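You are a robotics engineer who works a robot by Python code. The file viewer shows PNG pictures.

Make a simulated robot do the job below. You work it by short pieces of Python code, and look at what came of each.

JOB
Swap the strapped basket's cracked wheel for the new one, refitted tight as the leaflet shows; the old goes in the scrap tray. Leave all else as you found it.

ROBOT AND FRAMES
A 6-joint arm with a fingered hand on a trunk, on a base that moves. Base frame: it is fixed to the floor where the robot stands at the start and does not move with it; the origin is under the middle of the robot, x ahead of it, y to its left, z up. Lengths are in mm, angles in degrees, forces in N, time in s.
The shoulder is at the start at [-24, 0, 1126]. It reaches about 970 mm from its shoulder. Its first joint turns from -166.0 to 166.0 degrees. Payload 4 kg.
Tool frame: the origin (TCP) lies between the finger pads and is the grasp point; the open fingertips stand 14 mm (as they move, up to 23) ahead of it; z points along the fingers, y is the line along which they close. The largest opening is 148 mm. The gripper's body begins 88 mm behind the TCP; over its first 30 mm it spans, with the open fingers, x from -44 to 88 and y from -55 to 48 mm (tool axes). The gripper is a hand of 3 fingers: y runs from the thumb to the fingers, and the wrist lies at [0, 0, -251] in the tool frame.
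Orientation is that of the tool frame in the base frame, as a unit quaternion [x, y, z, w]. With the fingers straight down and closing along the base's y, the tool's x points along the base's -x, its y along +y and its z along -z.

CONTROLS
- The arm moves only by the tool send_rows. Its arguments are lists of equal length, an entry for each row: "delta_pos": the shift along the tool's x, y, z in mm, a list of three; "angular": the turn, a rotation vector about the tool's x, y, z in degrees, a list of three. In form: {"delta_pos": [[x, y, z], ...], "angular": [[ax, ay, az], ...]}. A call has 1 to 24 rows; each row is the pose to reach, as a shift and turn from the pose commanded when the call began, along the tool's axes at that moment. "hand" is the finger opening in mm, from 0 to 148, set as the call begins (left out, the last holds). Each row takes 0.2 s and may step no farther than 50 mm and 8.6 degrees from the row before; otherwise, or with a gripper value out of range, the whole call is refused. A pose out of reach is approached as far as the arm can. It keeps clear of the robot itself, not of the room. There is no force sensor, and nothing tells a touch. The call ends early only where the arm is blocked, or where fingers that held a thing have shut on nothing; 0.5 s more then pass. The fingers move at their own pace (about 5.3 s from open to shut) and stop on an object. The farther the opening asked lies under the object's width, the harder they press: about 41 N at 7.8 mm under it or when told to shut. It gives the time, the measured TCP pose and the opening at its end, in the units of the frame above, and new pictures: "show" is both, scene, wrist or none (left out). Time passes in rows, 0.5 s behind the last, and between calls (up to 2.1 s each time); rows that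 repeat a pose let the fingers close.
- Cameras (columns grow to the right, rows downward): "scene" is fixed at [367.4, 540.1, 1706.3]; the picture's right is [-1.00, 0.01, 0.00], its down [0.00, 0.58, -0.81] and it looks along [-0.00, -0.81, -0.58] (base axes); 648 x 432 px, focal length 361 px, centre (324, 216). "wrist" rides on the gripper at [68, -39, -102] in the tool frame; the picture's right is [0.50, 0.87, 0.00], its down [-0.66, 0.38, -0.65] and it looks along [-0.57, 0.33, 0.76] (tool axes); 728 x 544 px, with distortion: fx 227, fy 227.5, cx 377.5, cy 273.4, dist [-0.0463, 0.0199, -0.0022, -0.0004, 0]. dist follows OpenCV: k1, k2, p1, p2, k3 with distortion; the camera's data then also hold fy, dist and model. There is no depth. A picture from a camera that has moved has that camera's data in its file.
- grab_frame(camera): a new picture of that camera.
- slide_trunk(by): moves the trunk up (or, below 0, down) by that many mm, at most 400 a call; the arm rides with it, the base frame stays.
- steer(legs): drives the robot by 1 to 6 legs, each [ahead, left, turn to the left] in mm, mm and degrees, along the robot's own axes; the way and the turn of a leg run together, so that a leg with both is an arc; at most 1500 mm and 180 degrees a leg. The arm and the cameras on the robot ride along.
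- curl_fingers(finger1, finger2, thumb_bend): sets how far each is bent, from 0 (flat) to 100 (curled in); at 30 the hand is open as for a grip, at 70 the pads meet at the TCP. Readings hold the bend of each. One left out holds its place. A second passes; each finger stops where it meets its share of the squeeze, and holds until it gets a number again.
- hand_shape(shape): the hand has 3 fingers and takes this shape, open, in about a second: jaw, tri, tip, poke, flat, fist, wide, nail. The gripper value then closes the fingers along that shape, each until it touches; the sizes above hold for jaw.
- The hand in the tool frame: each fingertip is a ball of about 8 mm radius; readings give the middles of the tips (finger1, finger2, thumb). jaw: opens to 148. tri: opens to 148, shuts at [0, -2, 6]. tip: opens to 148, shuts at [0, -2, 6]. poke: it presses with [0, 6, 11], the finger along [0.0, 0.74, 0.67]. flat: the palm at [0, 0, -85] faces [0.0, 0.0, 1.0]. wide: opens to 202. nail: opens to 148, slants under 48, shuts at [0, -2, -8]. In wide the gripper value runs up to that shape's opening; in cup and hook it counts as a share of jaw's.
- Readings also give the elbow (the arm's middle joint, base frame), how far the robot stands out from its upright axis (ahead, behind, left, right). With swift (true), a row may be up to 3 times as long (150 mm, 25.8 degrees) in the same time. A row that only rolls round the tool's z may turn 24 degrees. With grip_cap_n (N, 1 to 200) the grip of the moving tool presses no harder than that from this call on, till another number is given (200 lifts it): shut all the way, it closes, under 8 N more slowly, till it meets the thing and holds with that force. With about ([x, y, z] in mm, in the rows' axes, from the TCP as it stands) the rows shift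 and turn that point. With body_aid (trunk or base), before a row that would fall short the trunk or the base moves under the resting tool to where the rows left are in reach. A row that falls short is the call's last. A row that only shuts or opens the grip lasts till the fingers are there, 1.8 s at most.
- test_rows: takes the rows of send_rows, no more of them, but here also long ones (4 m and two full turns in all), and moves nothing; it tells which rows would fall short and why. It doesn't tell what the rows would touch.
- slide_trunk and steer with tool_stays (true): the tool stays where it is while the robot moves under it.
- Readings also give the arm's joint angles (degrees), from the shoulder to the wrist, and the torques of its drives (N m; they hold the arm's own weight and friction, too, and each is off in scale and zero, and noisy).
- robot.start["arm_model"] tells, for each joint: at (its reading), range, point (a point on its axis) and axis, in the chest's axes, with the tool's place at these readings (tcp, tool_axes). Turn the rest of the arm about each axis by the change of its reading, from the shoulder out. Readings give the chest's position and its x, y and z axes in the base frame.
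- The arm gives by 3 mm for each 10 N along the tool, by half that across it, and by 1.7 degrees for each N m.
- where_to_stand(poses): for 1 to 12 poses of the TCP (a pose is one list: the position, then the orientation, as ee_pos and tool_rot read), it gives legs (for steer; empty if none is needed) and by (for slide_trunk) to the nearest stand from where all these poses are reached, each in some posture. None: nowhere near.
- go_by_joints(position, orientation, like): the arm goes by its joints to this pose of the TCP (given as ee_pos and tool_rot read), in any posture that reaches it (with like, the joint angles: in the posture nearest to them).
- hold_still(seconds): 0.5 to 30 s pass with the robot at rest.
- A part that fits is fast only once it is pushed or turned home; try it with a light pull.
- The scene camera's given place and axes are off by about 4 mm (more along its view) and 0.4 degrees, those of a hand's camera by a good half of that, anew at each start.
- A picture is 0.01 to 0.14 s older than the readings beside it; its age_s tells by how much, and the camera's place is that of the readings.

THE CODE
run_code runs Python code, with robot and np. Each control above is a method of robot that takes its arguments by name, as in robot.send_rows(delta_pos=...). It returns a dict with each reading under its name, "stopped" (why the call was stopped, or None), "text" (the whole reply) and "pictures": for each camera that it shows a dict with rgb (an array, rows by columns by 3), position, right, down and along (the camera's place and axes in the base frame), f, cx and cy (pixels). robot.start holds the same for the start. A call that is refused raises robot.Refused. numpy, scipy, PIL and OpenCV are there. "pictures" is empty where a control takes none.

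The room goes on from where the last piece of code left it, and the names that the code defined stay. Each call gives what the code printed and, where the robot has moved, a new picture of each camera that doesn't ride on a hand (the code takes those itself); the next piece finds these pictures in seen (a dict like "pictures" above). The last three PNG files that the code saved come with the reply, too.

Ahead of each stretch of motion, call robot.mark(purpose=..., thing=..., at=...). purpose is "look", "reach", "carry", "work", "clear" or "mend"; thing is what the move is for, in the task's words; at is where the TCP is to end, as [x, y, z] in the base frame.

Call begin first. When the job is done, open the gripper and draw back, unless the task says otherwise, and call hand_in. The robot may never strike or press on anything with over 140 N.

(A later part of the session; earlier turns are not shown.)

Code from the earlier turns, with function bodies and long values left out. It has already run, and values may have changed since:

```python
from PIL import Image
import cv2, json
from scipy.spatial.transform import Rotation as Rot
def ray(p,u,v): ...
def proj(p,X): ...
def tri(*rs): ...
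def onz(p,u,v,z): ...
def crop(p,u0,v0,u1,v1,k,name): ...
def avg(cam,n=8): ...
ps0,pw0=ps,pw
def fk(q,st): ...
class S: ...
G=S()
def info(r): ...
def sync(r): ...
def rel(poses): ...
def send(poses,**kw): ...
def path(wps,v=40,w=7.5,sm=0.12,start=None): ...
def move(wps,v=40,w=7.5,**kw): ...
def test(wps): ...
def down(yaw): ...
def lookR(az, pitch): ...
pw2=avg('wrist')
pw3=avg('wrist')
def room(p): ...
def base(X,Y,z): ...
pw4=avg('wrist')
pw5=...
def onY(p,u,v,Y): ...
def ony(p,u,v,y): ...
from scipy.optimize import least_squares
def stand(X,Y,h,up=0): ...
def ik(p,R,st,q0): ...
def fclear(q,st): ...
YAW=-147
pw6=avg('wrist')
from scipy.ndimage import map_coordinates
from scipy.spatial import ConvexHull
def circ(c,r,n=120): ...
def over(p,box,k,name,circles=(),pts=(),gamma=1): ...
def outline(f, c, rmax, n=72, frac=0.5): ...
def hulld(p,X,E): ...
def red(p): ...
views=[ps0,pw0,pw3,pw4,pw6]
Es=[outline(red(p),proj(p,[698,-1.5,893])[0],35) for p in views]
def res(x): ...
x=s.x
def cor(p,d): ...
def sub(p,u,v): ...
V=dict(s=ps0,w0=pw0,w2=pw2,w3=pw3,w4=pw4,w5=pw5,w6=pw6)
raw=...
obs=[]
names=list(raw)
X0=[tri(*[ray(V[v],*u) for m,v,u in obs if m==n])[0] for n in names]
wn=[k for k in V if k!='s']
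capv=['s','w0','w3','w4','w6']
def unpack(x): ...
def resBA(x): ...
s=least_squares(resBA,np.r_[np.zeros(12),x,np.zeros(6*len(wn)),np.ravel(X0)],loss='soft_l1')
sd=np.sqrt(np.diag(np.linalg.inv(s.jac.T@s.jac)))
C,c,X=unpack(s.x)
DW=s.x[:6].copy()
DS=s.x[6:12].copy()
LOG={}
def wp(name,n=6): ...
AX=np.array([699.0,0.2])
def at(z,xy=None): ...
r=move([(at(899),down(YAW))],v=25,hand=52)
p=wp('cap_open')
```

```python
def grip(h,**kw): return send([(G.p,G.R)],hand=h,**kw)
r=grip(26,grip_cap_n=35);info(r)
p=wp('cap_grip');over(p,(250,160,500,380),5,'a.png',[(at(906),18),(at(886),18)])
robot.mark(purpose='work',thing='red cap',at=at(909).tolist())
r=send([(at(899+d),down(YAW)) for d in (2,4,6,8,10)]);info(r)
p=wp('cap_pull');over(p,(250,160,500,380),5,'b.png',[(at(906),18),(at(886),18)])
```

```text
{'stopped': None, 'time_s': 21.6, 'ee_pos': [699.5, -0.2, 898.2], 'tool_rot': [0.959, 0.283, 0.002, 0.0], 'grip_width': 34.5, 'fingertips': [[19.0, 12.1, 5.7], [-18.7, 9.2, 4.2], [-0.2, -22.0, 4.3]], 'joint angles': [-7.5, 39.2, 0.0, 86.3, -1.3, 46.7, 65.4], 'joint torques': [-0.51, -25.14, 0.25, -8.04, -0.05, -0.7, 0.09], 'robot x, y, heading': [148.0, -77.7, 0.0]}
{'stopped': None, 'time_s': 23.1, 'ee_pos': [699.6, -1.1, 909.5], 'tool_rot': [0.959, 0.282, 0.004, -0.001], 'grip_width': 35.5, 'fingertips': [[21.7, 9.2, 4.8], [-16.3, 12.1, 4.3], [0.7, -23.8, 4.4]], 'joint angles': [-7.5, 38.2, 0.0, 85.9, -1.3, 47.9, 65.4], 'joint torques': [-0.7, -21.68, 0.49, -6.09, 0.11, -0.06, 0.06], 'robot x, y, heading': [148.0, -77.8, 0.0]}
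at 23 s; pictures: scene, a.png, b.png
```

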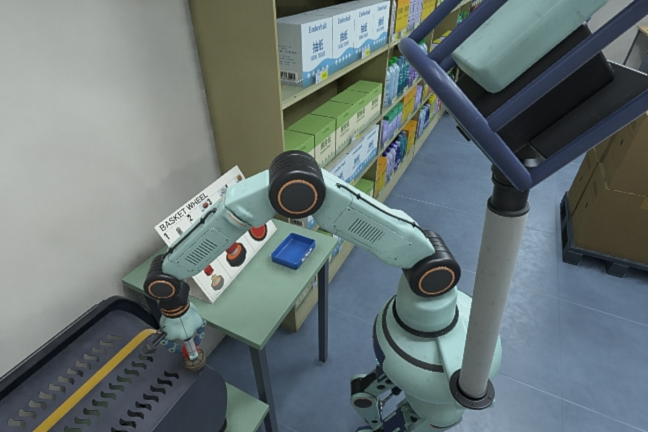

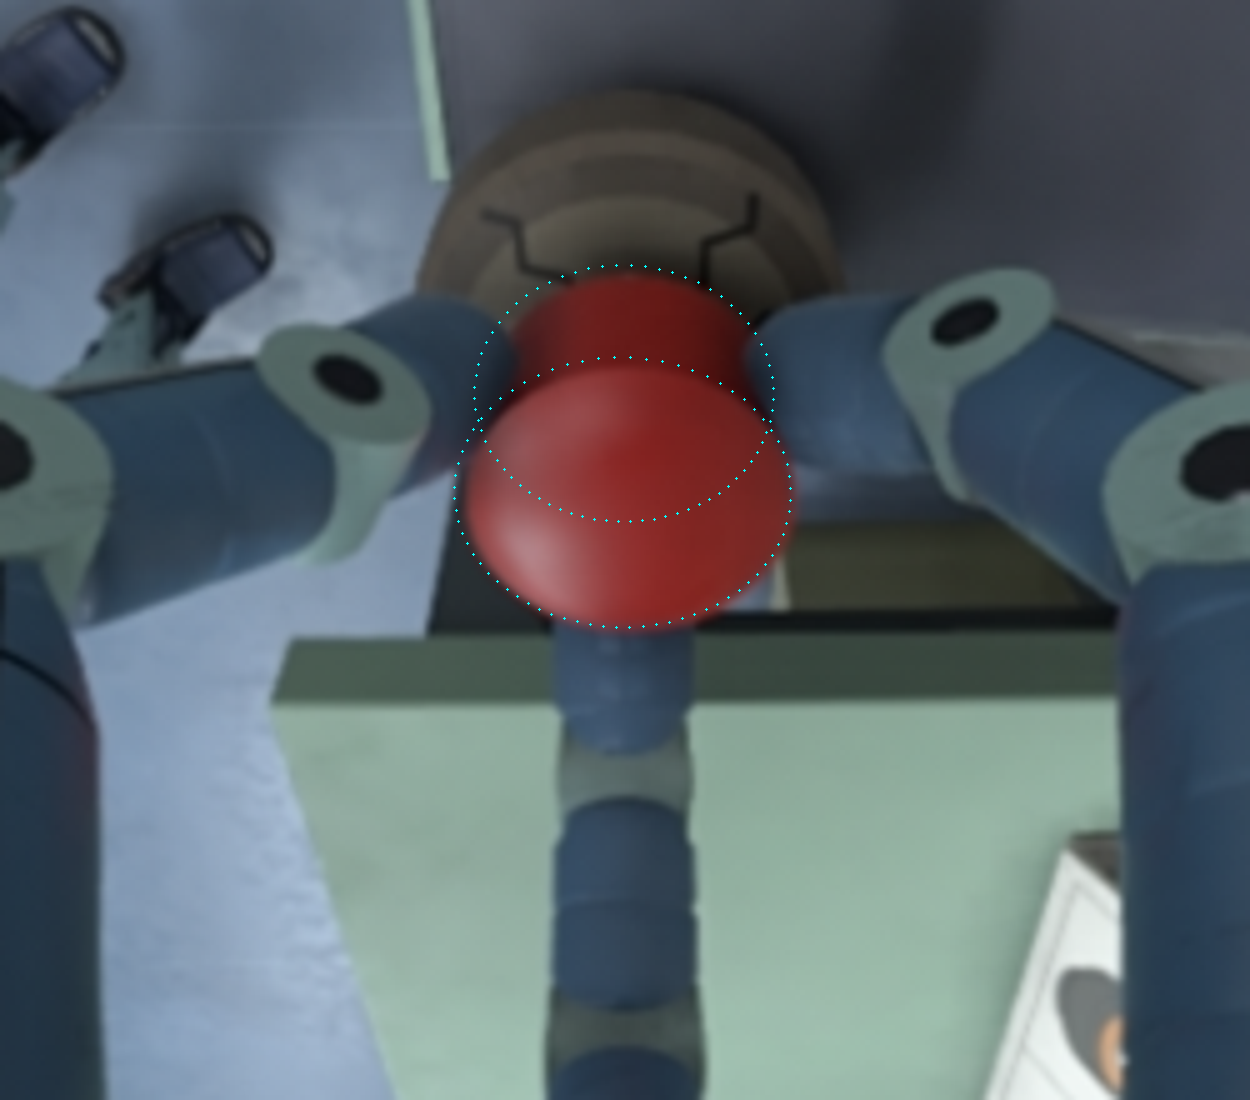

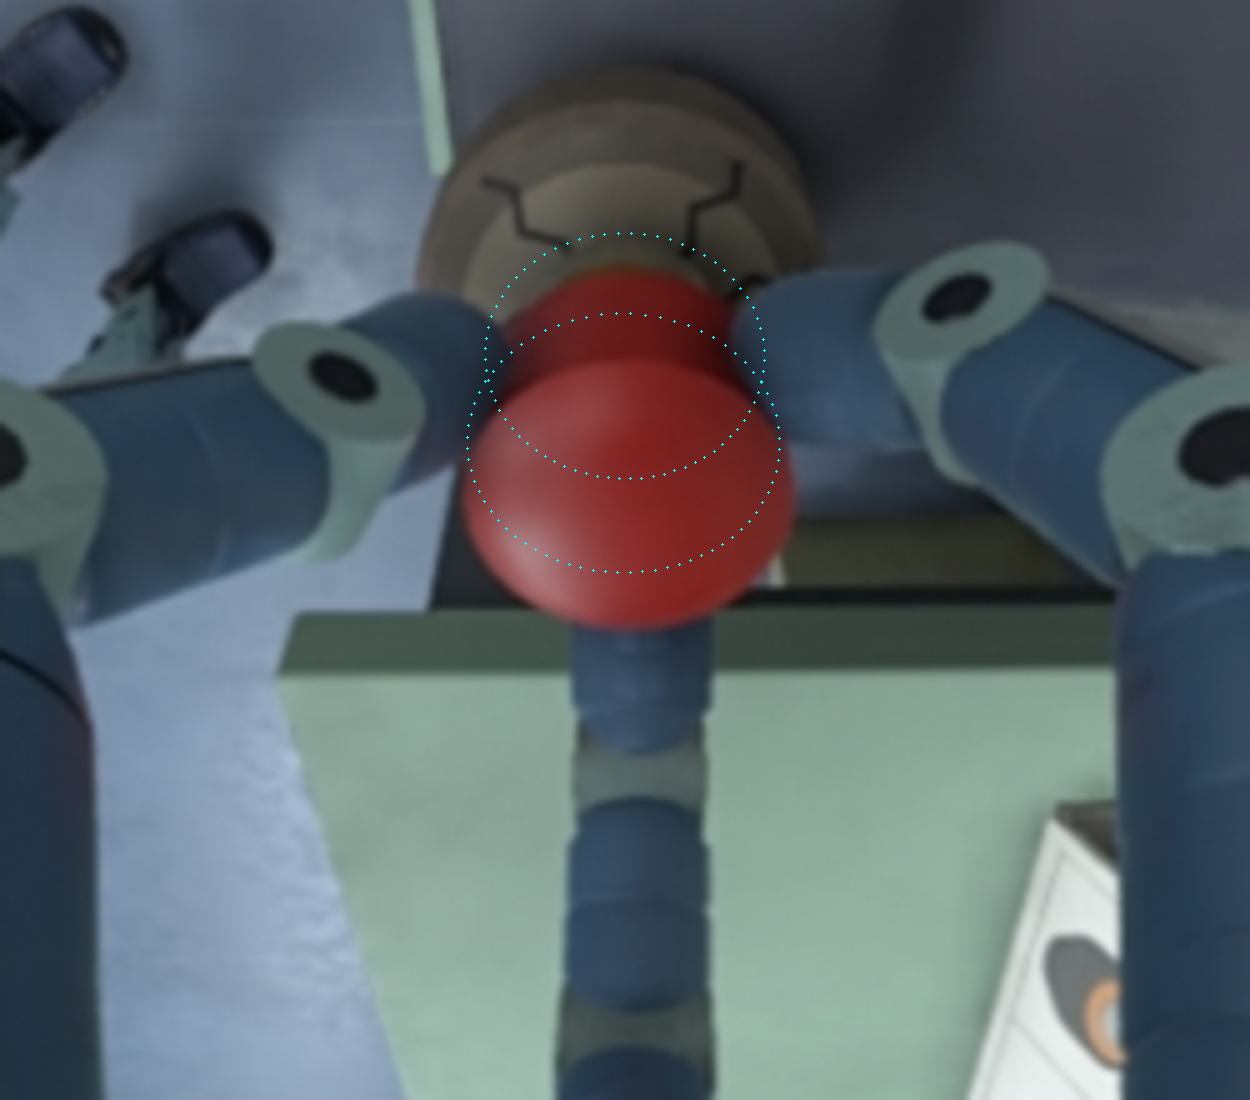

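```python
V['w7']=LOG['cap_open']['p'];wn=[k for k in V if k!='s']
obs.append(('tFL','w7',sub(V['w7'],250+324/6-.5,160+841/6-.5)))
capv.append('w7');Es.append(outline(red(V['w7']),[376,255],55))
s=least_squares(resBA,np.r_[DW,DS,c,np.zeros(6*len(wn)),np.ravel(X)],loss='soft_l1')
sd=np.sqrt(np.diag(np.linalg.inv(s.jac.T@s.jac)))
print(s.x[:17].round(2),sd[:17].round(2),sep='\n');C,c,X=unpack(s.x)
print({n:p.round(1) for n,p in zip(names,X)},sd[-18:].round(1))
DW=s.x[:6].copy();DS=s.x[6:12].copy()
CAP=base(670,-50,0)[:2];NUT=base(610,30,0)[:2];SPC=base(655,110,0)[:2]
D=down(YAW)
robot.mark(purpose='carry',thing='red cap',at=at(814,CAP).round().tolist())
P=[(at(z),D) for z in (914,921,930,942)]
P+=path([(at(945,AX*.85+CAP*.15),D),(at(865,CAP),D),(at(822,CAP),D)],v=42,start=P[-1])
r=send(P);info(r)
p=wp('cap_above');over(p,(200,130,550,420),4,'a.png',[(at(801,CAP),18),(at(809,CAP),18),(at(829,CAP),18)])
```

```text
[  1.63   2.89   0.08  -0.05   0.02  -0.08   3.08   1.84  -2.19   0.13  -0.1    0.08 699.12   0.07 905.94  17.76  20.69]
[0.78 1.78 1.43 0.11 0.11 0.1  3.77 3.75 4.21 0.18 0.19 0.22 0.74 0.62 2.44 0.15 0.69]
{'TL': array([ 857.9, -294.2, 1067.6]), 'BL': array([ 720.6, -235.5,  806.6]), 'BR': array([ 553.7, -619.5,  808.8]), 'tFL': array([548.2, -84.8, 801.1]), 'tBL': array([1063. , -346.3,  799.1]), 'low2': array([864. , 533.9, 470.9])} [1.4 0.9 2.5 1.2 1.  3.  3.1 3.1 4.8 0.8 0.8 2.6 2.8 1.9 4.3 3.8 5.7 7.1]
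{'stopped': None, 'time_s': 26.8, 'ee_pos': [574.9, -350.3, 819.7], 'tool_rot': [0.959, 0.283, 0.0, -0.002], 'grip_width': 35.7, 'fingertips': [[18.5, 13.3, 3.9], [-21.6, 8.0, 3.3], [0.6, -23.7, 3.9]], 'joint angles': [31.2, 43.0, 0.0, 97.8, 7.3, 33.1, 20.1], 'joint torques': [0.51, -21.85, 0.03, -4.56, 0.03, -0.15, 0.04], 'robot x, y, heading': [148.0, -77.7, 0.0]}
at 27 s; pictures: scene, a.png
```

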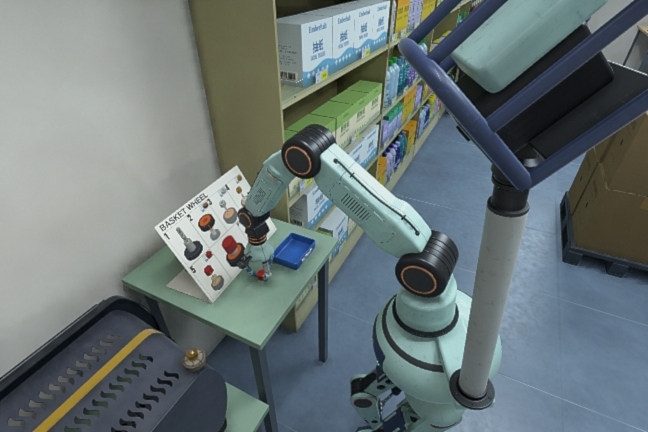

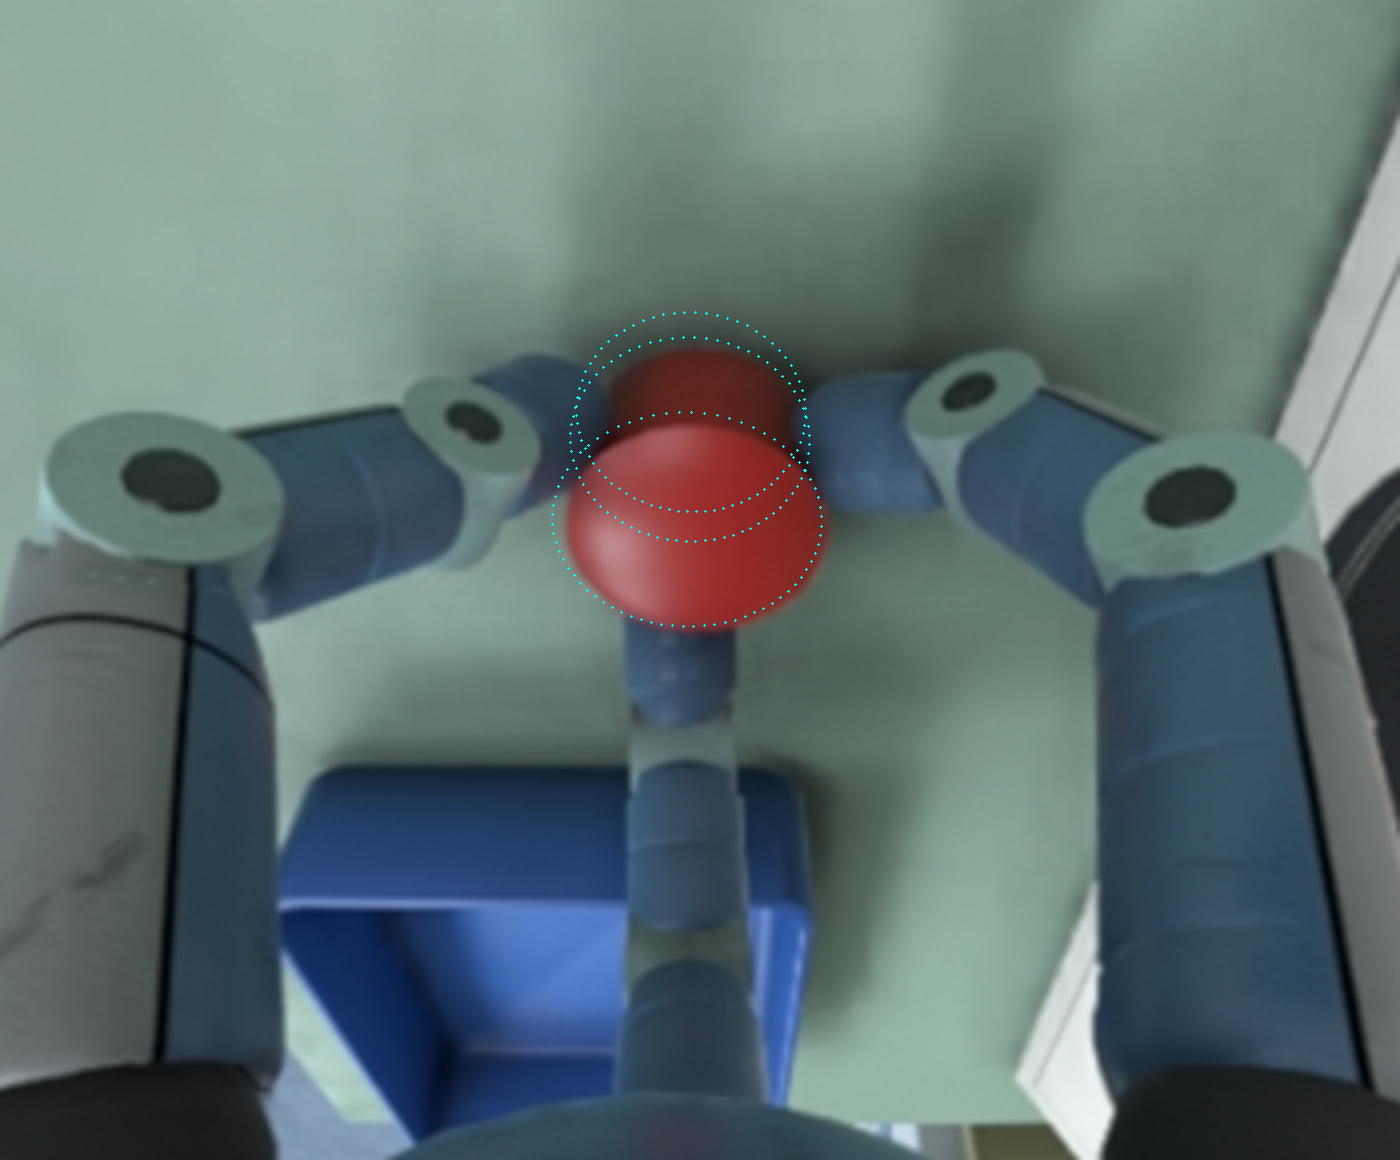

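```python
r=send([(at(z,CAP),D) for z in (818.5,816,814.5)]);info(r)
p=wp('cap_set');over(p,(250,160,500,380),4,'a.png',[(at(801,CAP),18),(at(822,CAP),18)])
robot.mark(purpose='clear',thing='red cap',at=at(870,CAP).round().tolist())
r=grip(50);info(r)
p=wp('cap_rel');over(p,(250,160,500,380),4,'b.png',[(at(801,CAP),18),(at(822,CAP),18)])
robot.mark(purpose='reach',thing='brass nut',at=at(935).tolist())
r=move([(at(865,CAP),D),(at(945,AX*.85+CAP*.15),D),(at(935),D)],v=42,hand=44);info(r)
p=wp('nut_above');over(p,(300,130,450,280),9,'c.png',[],[at(895),at(885),at(875)])
```

```text
{'stopped': None, 'time_s': 27.9, 'ee_pos': [574.4, -350.4, 815.7], 'tool_rot': [0.959, 0.283, 0.0, -0.002], 'grip_width': 35.9, 'fingertips': [[20.3, 10.1, 3.8], [-18.2, 10.9, 3.2], [0.6, -23.7, 3.9]], 'joint angles': [31.2, 43.6, 0.0, 97.9, 7.4, 32.3, 19.9], 'joint torques': [1.35, -20.1, 0.4, -3.76, 0.04, 0.09, 0.01], 'robot x, y, heading': [148.0, -77.7, 0.0]}
{'stopped': None, 'time_s': 29.2, 'ee_pos': [574.0, -350.3, 815.8], 'tool_rot': [0.959, 0.283, 0.0, -0.002], 'grip_width': 52.1, 'fingertips': [[29.1, 17.3, 5.0], [-27.9, 16.0, 5.2], [-0.6, -34.1, 6.1]], 'joint angles': [31.2, 43.6, 0.0, 97.9, 7.4, 32.4, 19.9], 'joint torques': [0.79, -20.22, -0.07, -3.88, 0.15, -0.13, 0.01], 'robot x, y, heading': [148.0, -77.7, 0.0]}
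{'stopped': None, 'time_s': 32.1, 'ee_pos': [699.1, -1.8, 935.9], 'tool_rot': [0.959, 0.282, -0.002, 0.0], 'grip_width': 45.2, 'fingertips': [[26.1, 15.6, 5.6], [-26.3, 14.8, 6.7], [-0.2, -30.5, 5.8]], 'joint angles': [-7.6, 36.0, 0.0, 85.2, -1.3, 51.4, 65.5], 'joint torques': [-0.44, -21.97, 0.21, -6.15, 0.14, -0.12, 0.01], 'robot x, y, heading': [148.0, -77.8, 0.0]}
at 32 s; pictures: scene, a.png, b.png, c.png
```

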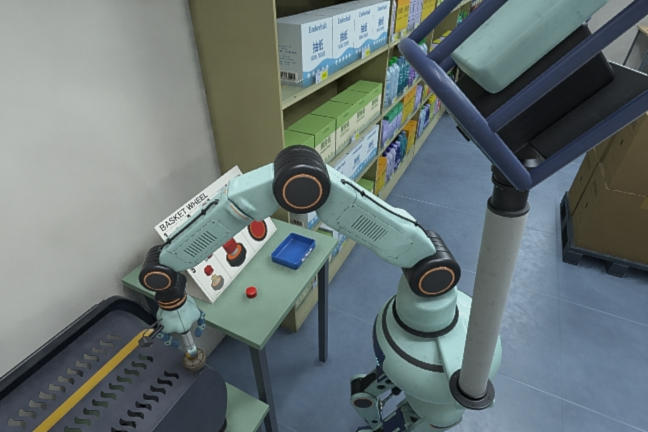

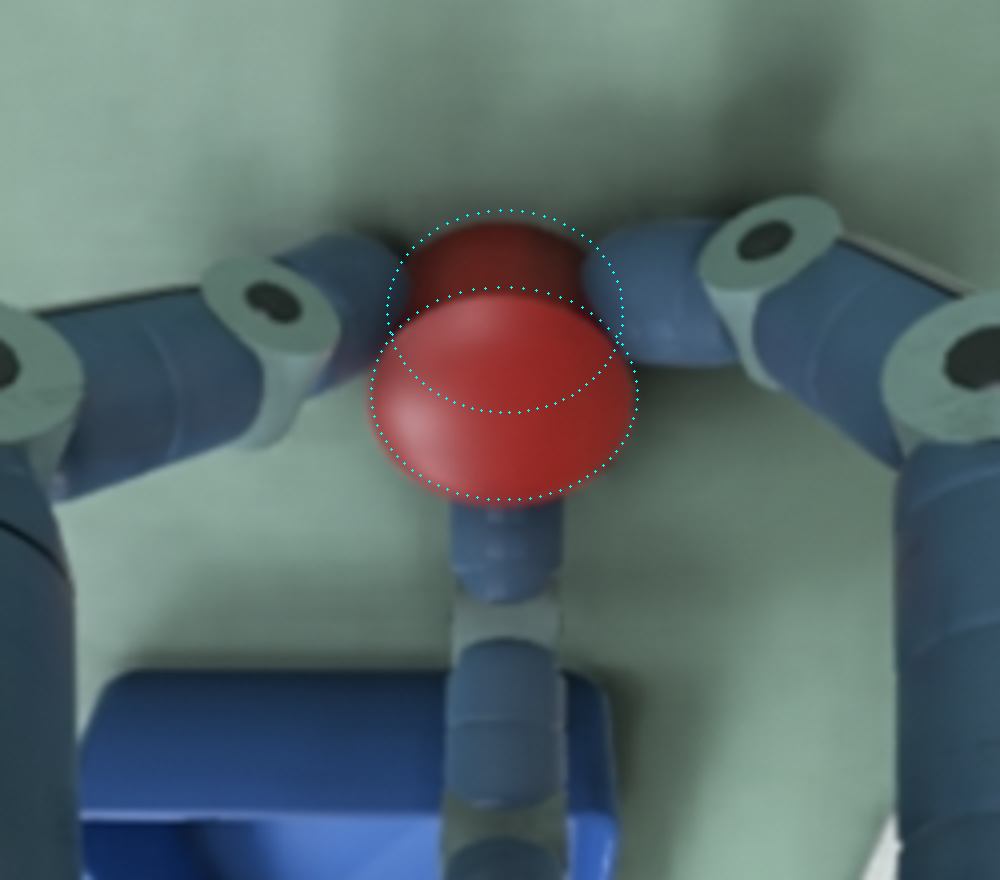

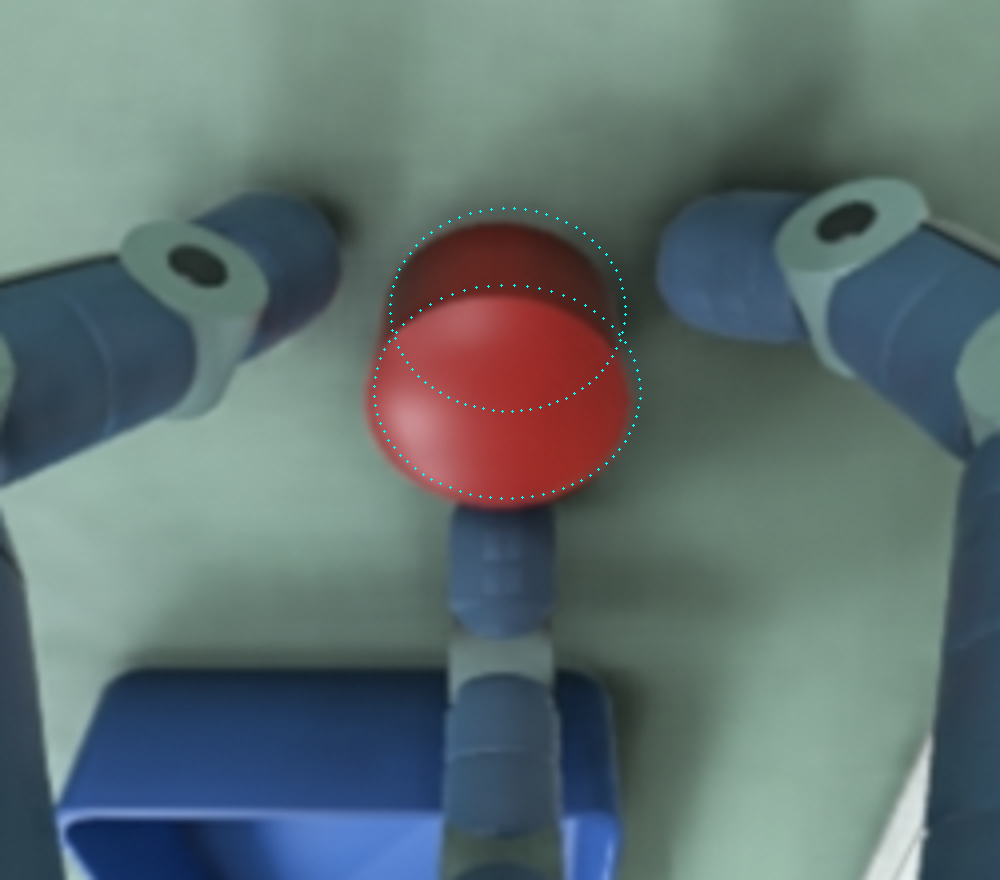

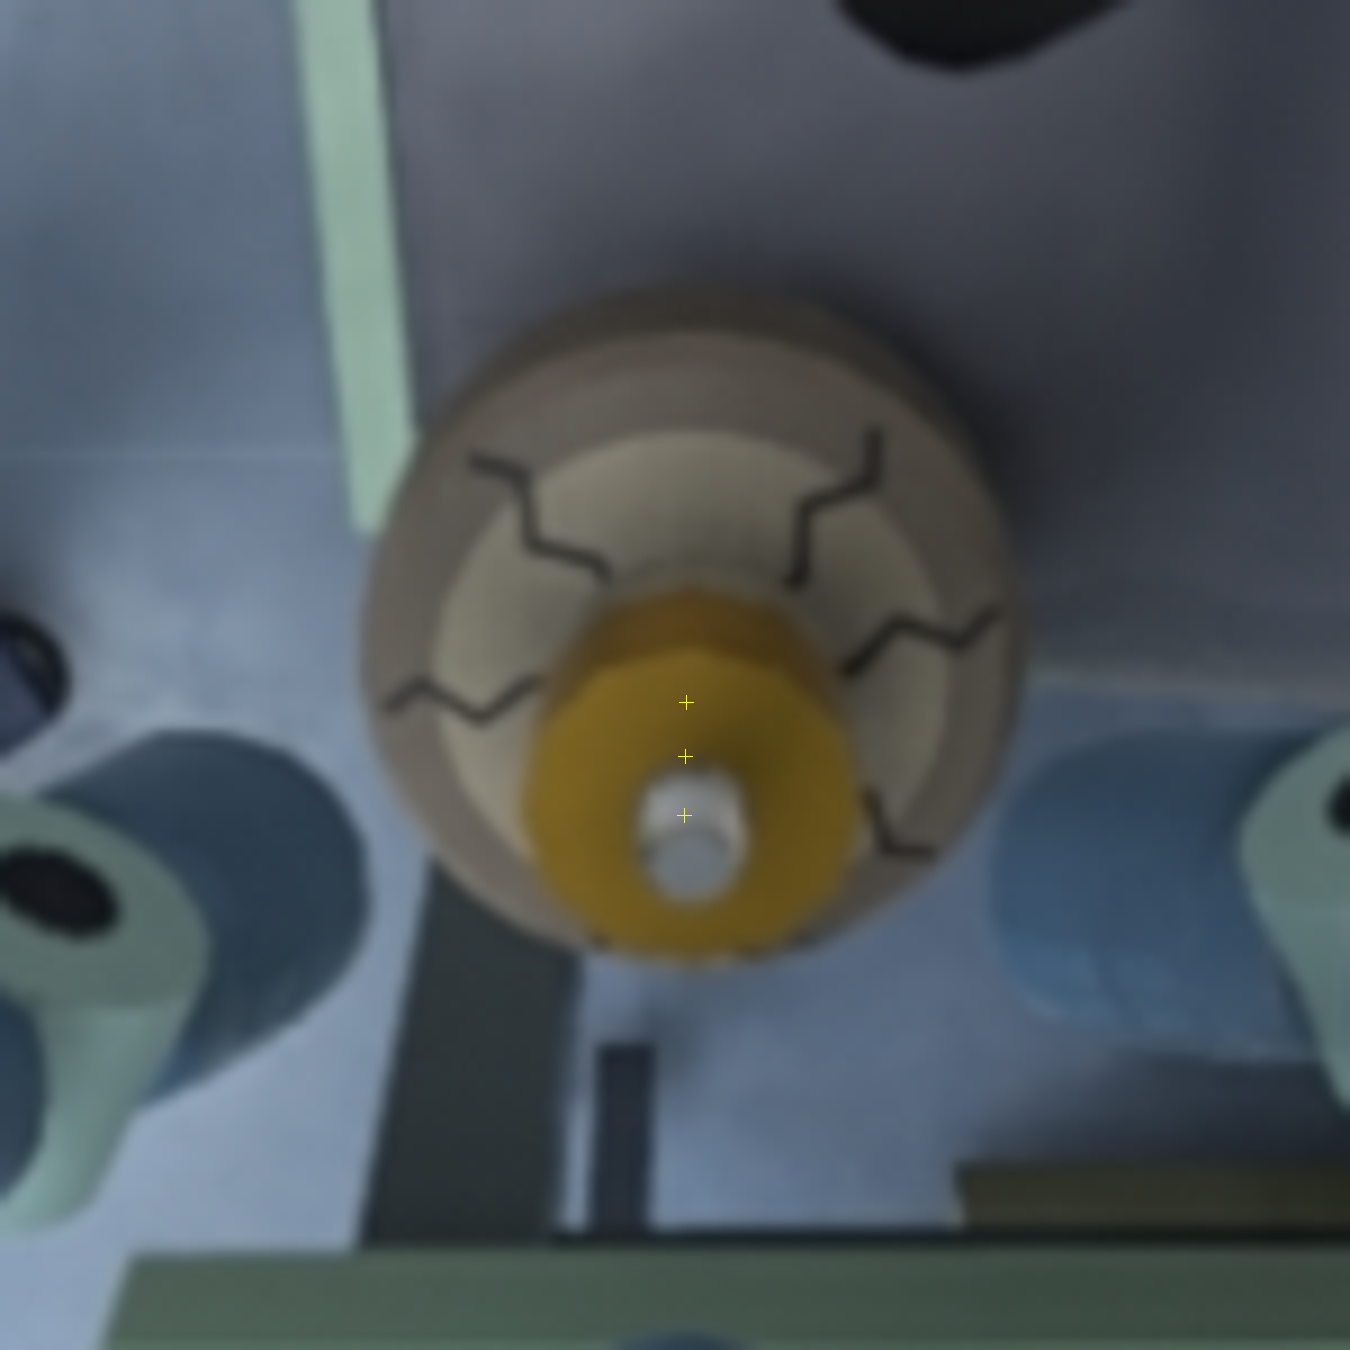

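```python
robot.mark(purpose='reach',thing='brass nut',at=at(893).tolist())
r=move([(at(893),down(-245))],w=8.4);info(r)
p=wp('nut_open');over(p,(300,160,450,310),9,'c.png',[(at(894),13.5),(at(882),13.5),(at(903),3),(at(872),22)],[])
```

```text
{'stopped': None, 'time_s': 35.2, 'ee_pos': [699.5, -0.9, 892.8], 'tool_rot': [0.843, -0.538, 0.0, 0.001], 'grip_width': 45.2, 'fingertips': [[26.1, 15.6, 5.6], [-26.3, 14.8, 6.7], [-0.2, -30.5, 5.8]], 'joint angles': [-7.5, 39.9, 0.0, 85.8, -1.4, 46.9, 163.5], 'joint torques': [-0.73, -22.52, 0.27, -5.96, 0.12, -0.18, 0.03], 'robot x, y, heading': [148.0, -77.7, 0.0]}
at 35 s; pictures: scene, c.png
```

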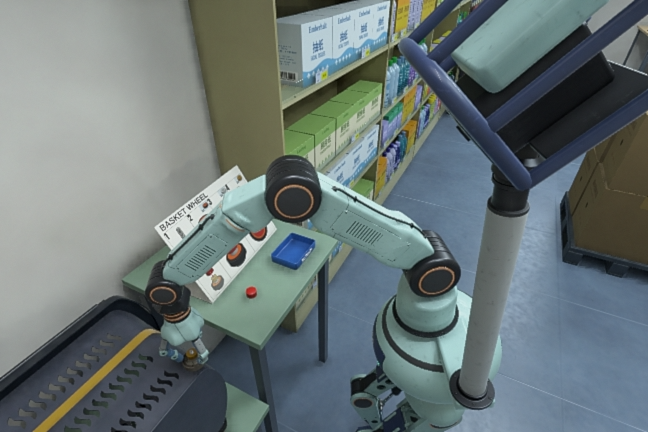

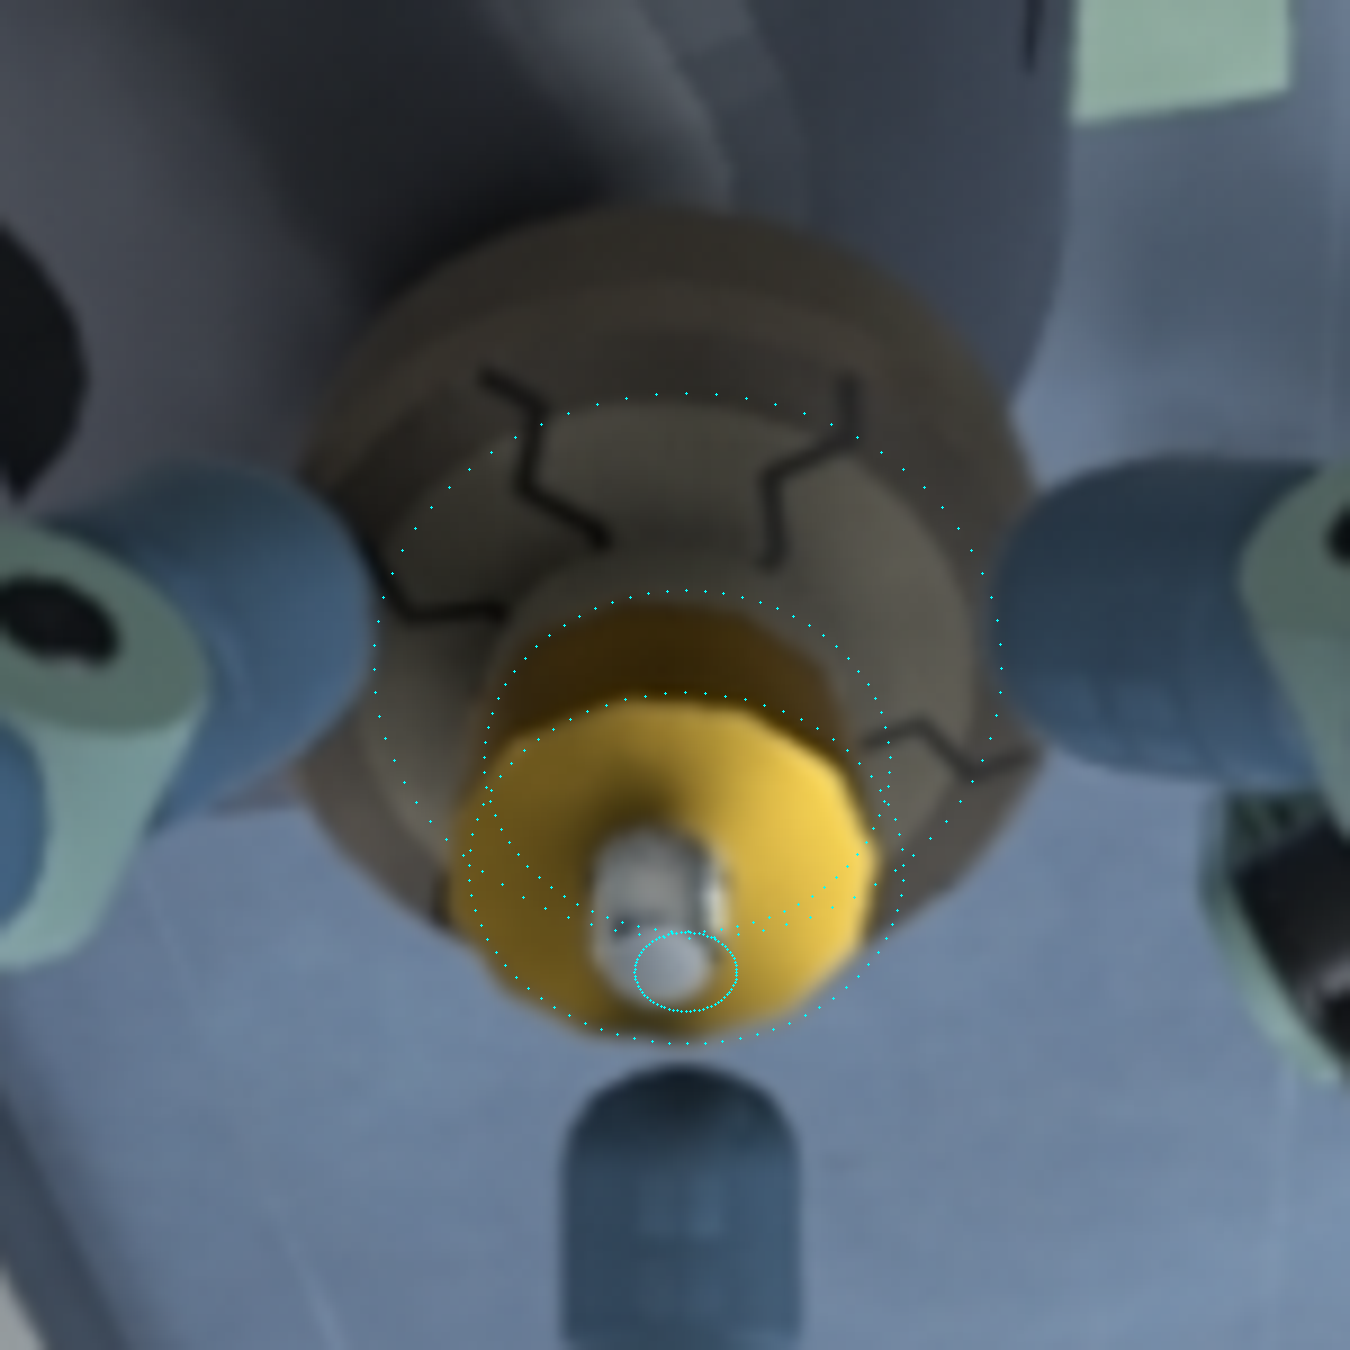

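```python
AX=np.array([699.8,1.0])
r=send([(at(892.5),down(-245))]*3,hand=15,grip_cap_n=41);info(r)
p=wp('nut_grip');over(p,(280,160,470,330),6,'a.png')
robot.mark(purpose='work',thing='brass nut',at=at(894).tolist())
r=send([(at(892.5),down(y)) for y in (-239,-229,-215,-200)]);info(r)
p=wp('nut_t1');over(p,(280,160,470,330),6,'b.png')
```

```text
{'stopped': None, 'time_s': 36.8, 'ee_pos': [701.3, -0.7, 891.5], 'tool_rot': [0.843, -0.538, 0.0, 0.001], 'grip_width': 26.6, 'fingertips': [[15.3, 8.9, 4.3], [-15.4, 8.6, 3.9], [0.1, -17.7, 3.7]], 'joint angles': [-7.6, 40.1, 0.0, 85.6, -1.4, 47.0, 163.5], 'joint torques': [-1.01, -25.57, 0.16, -7.46, 0.05, 0.08, -0.02], 'robot x, y, heading': [148.0, -77.8, 0.0]}
{'stopped': None, 'time_s': 38.4, 'ee_pos': [701.2, -0.6, 891.7], 'tool_rot': [0.984, -0.176, -0.001, 0.001], 'grip_width': 26.6, 'fingertips': [[15.3, 8.9, 4.3], [-15.4, 8.6, 3.9], [0.1, -17.7, 3.7]], 'joint angles': [-7.6, 40.1, 0.0, 85.6, -1.6, 46.9, 118.8], 'joint torques': [-0.78, -25.77, 0.34, -7.68, 0.08, -0.45, 0.06], 'robot x, y, heading': [148.0, -77.8, 0.0]}
at 38 s; pictures: scene, a.png, b.png
```

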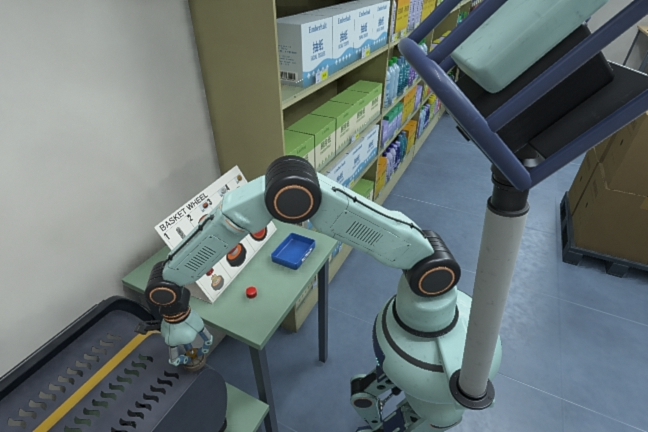

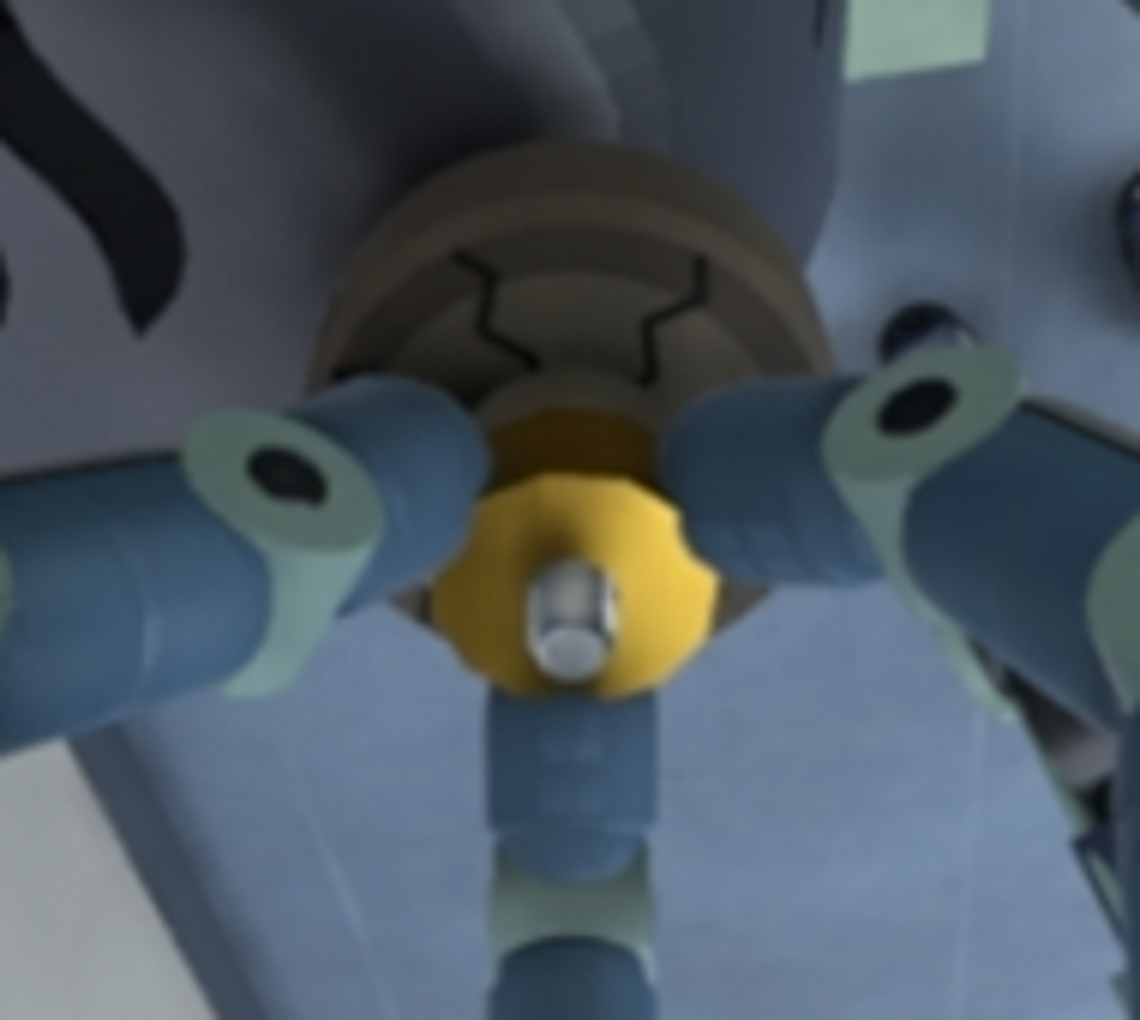

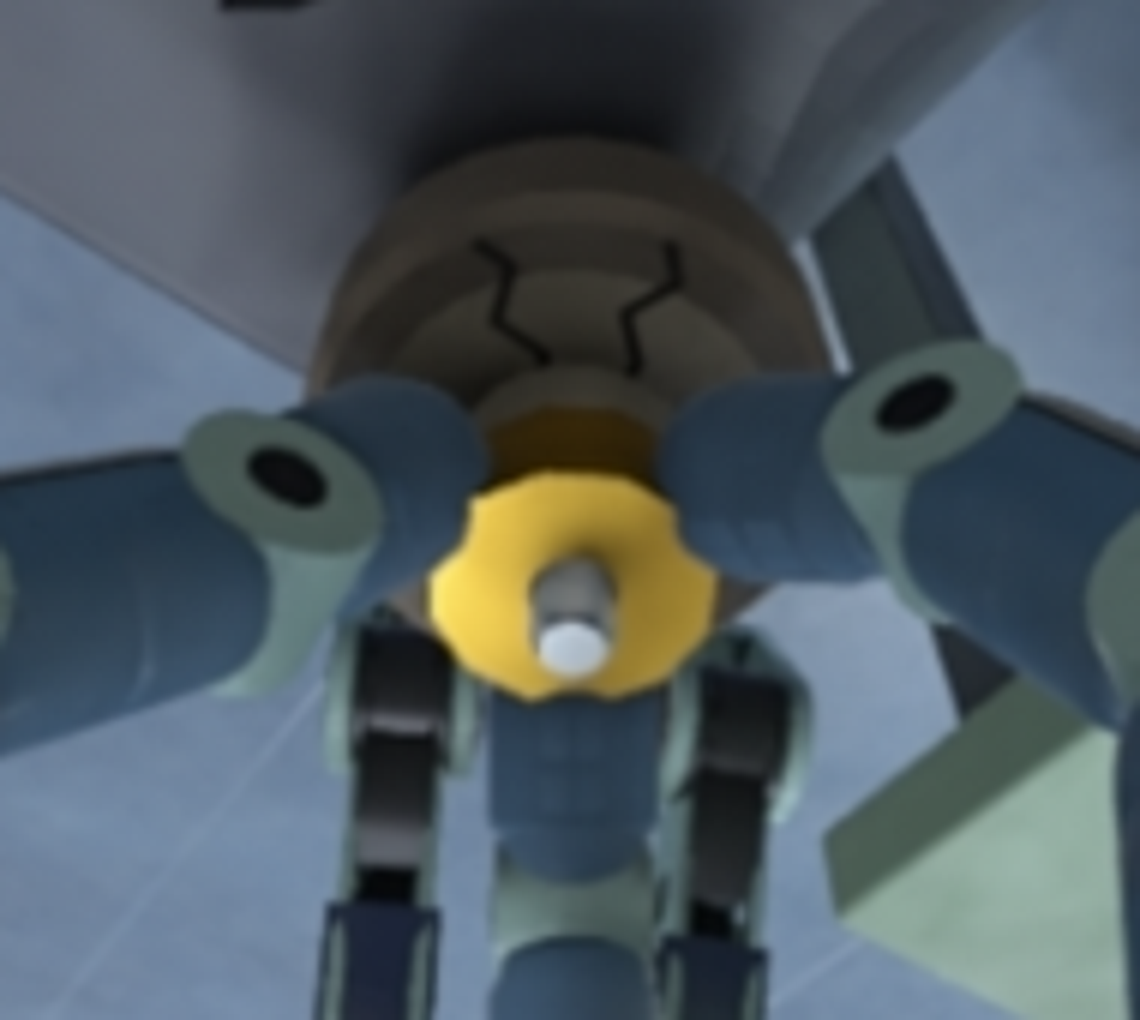

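```python
def roll(y0,y1,z0,z1,step=22,**kw):
    n=int(np.ceil(abs(y1-y0)/step))
    P=[(at(z0+(z1-z0)*i/n),down(y0+(y1-y0)*i/n)) for i in range(1,n+1)]
    try: return send(P,**kw)
    except robot.Refused as e:
        print('refused',e);return send(P,swift=True,**kw)
r=roll(-200,85,892.5,895);info(r)
p=wp('nut_t2');over(p,(280,160,470,330),6,'a.png',[(at(894),13.3),(at(882),13.3),(at(903),3),(at(872),22)])
```

```text
{'stopped': None, 'time_s': 41.5, 'ee_pos': [699.4, 0.6, 893.1], 'tool_rot': [-0.677, 0.736, 0.0, -0.001], 'grip_width': 26.6, 'fingertips': [[15.3, 8.9, 4.3], [-15.4, 8.6, 3.9], [0.2, -16.8, 4.2]], 'joint angles': [-7.6, 39.9, 0.0, 85.7, -1.3, 46.9, -166.9], 'joint torques': [-0.97, -30.18, 0.04, -9.96, -0.02, -0.68, 0.06], 'robot x, y, heading': [148.0, -77.7, 0.0]}
at 41 s; pictures: scene, a.png
```

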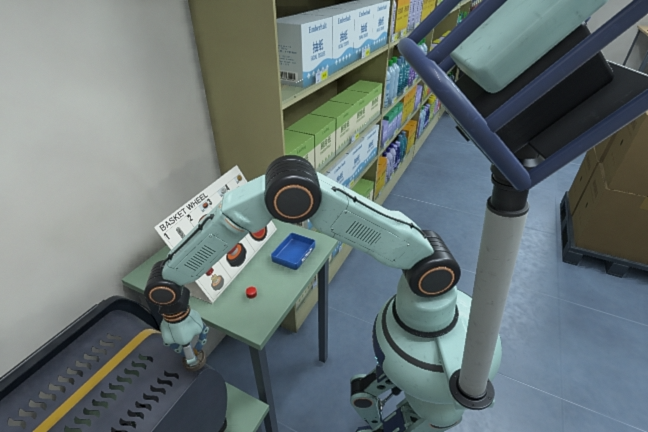

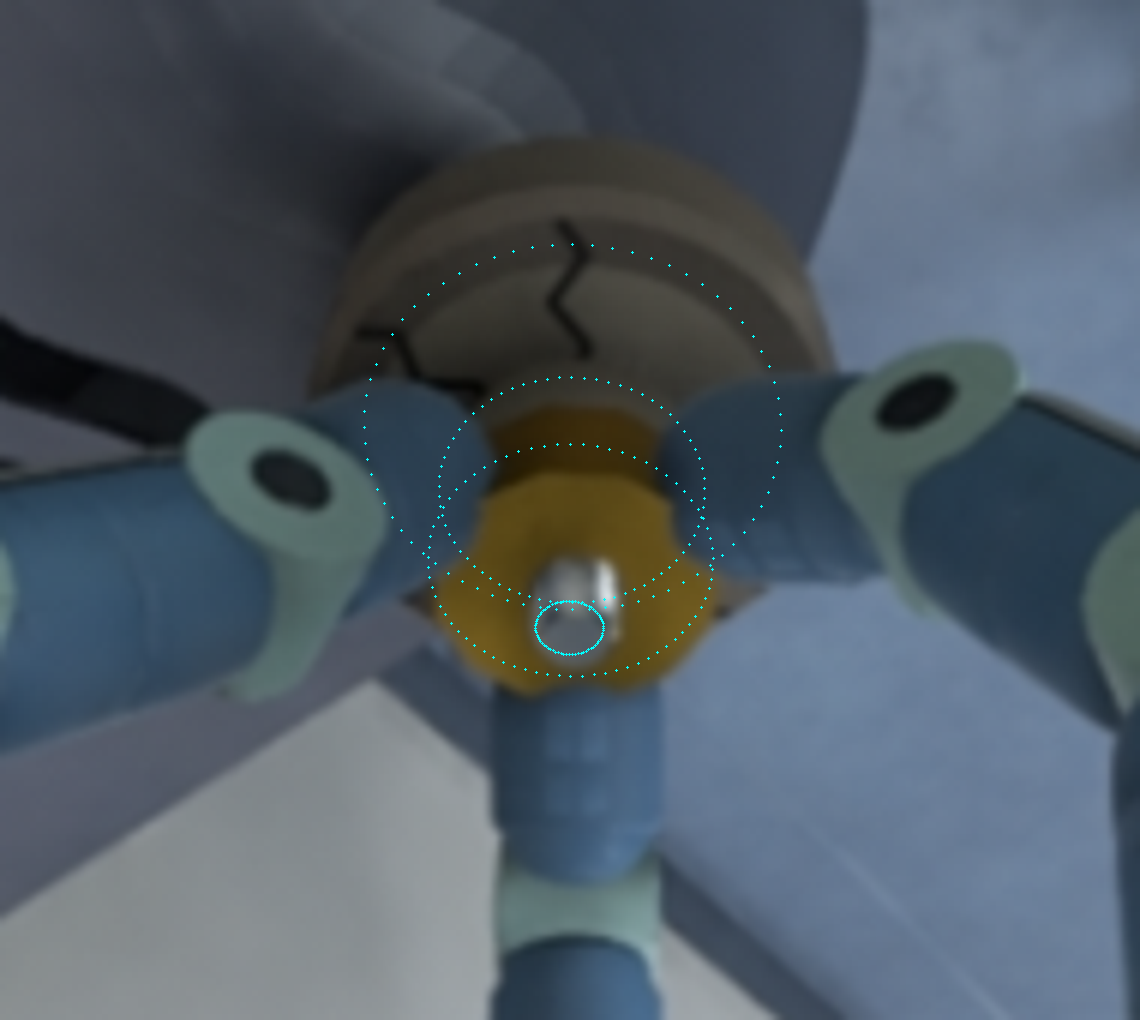

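```python
def rollP(y0,y1,z0,z1,step=23.7):
    n=int(np.ceil(abs(y1-y0)/step))
    return [(at(z0+(z1-z0)*i/n),down(y0+(y1-y0)*i/n)) for i in range(1,n+1)]
def brief(t,r): print(t,r['stopped'],r['ee_pos'],r['grip_width'],r['joint angles'][6],r['joint torques'],r['fingertips'])
def sheet(keys,name,box=(315,190,440,300),k=4,cols=4):
    ims=[np.array(Image.fromarray(LOG[q]['p']['rgb'][box[1]:box[3],box[0]:box[2]]).resize(((box[2]-box[0])*k,(box[3]-box[1])*k),Image.BICUBIC)) for q in keys]
    cols=min(cols,len(ims))
    while len(ims)%cols: ims.append(0*ims[0])
    Image.fromarray(np.vstack([np.hstack(ims[i:i+cols]) for i in range(0,len(ims),cols)])).save(name)
NS=1;RISE=1.25
def unscrew():
    global NS
    z=892.5+RISE*NS
    r=send([(at(z),down(85))]*3+rollP(85,-245,z,z),hand=37);brief('back',r);wp(f'o{NS}',3)
    if r['stopped']: return r
    r=grip(15,grip_cap_n=30);brief('grip',r)
    r=send(rollP(-245,85,z,z+RISE+1));NS+=1;brief(f'turn{NS} cmd {z+RISE+1}',r);wp(f't{NS}',3)
    return r
keys=['nut_open','nut_t2']
for i in range(2):
    r=unscrew();keys+=[f'o{NS-1}',f't{NS}']
    if r['stopped'] or r['joint torques'][1]>-24: break
sheet(keys,'a.png',cols=2,k=5)
```

```text
back None [699.6, 1.2, 896.0] 36.3 163.6 [-0.07, -21.29, 0.22, -5.65, 0.03, -0.19, 0.05] [[21.4, 13.1, 6.2], [-23.0, 14.1, 6.0], [-0.4, -26.2, 6.1]]
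grip None [700.7, 0.4, 894.8] 28.1 163.4 [-1.02, -22.24, 0.22, -6.39, 0.06, -0.03, 0.05] [[15.2, 8.8, 4.2], [-16.0, 8.9, 4.0], [-0.2, -18.2, 2.7]]
turn2 cmd 896.0 None [699.3, 0.3, 896.4] 28.1 -166.9 [-1.01, -22.36, 0.04, -5.81, 0.2, -0.19, 0.07] [[15.2, 8.8, 4.2], [-16.0, 8.9, 4.0], [-0.4, -16.7, 4.2]]
at 51 s; pictures: scene, a.png
```

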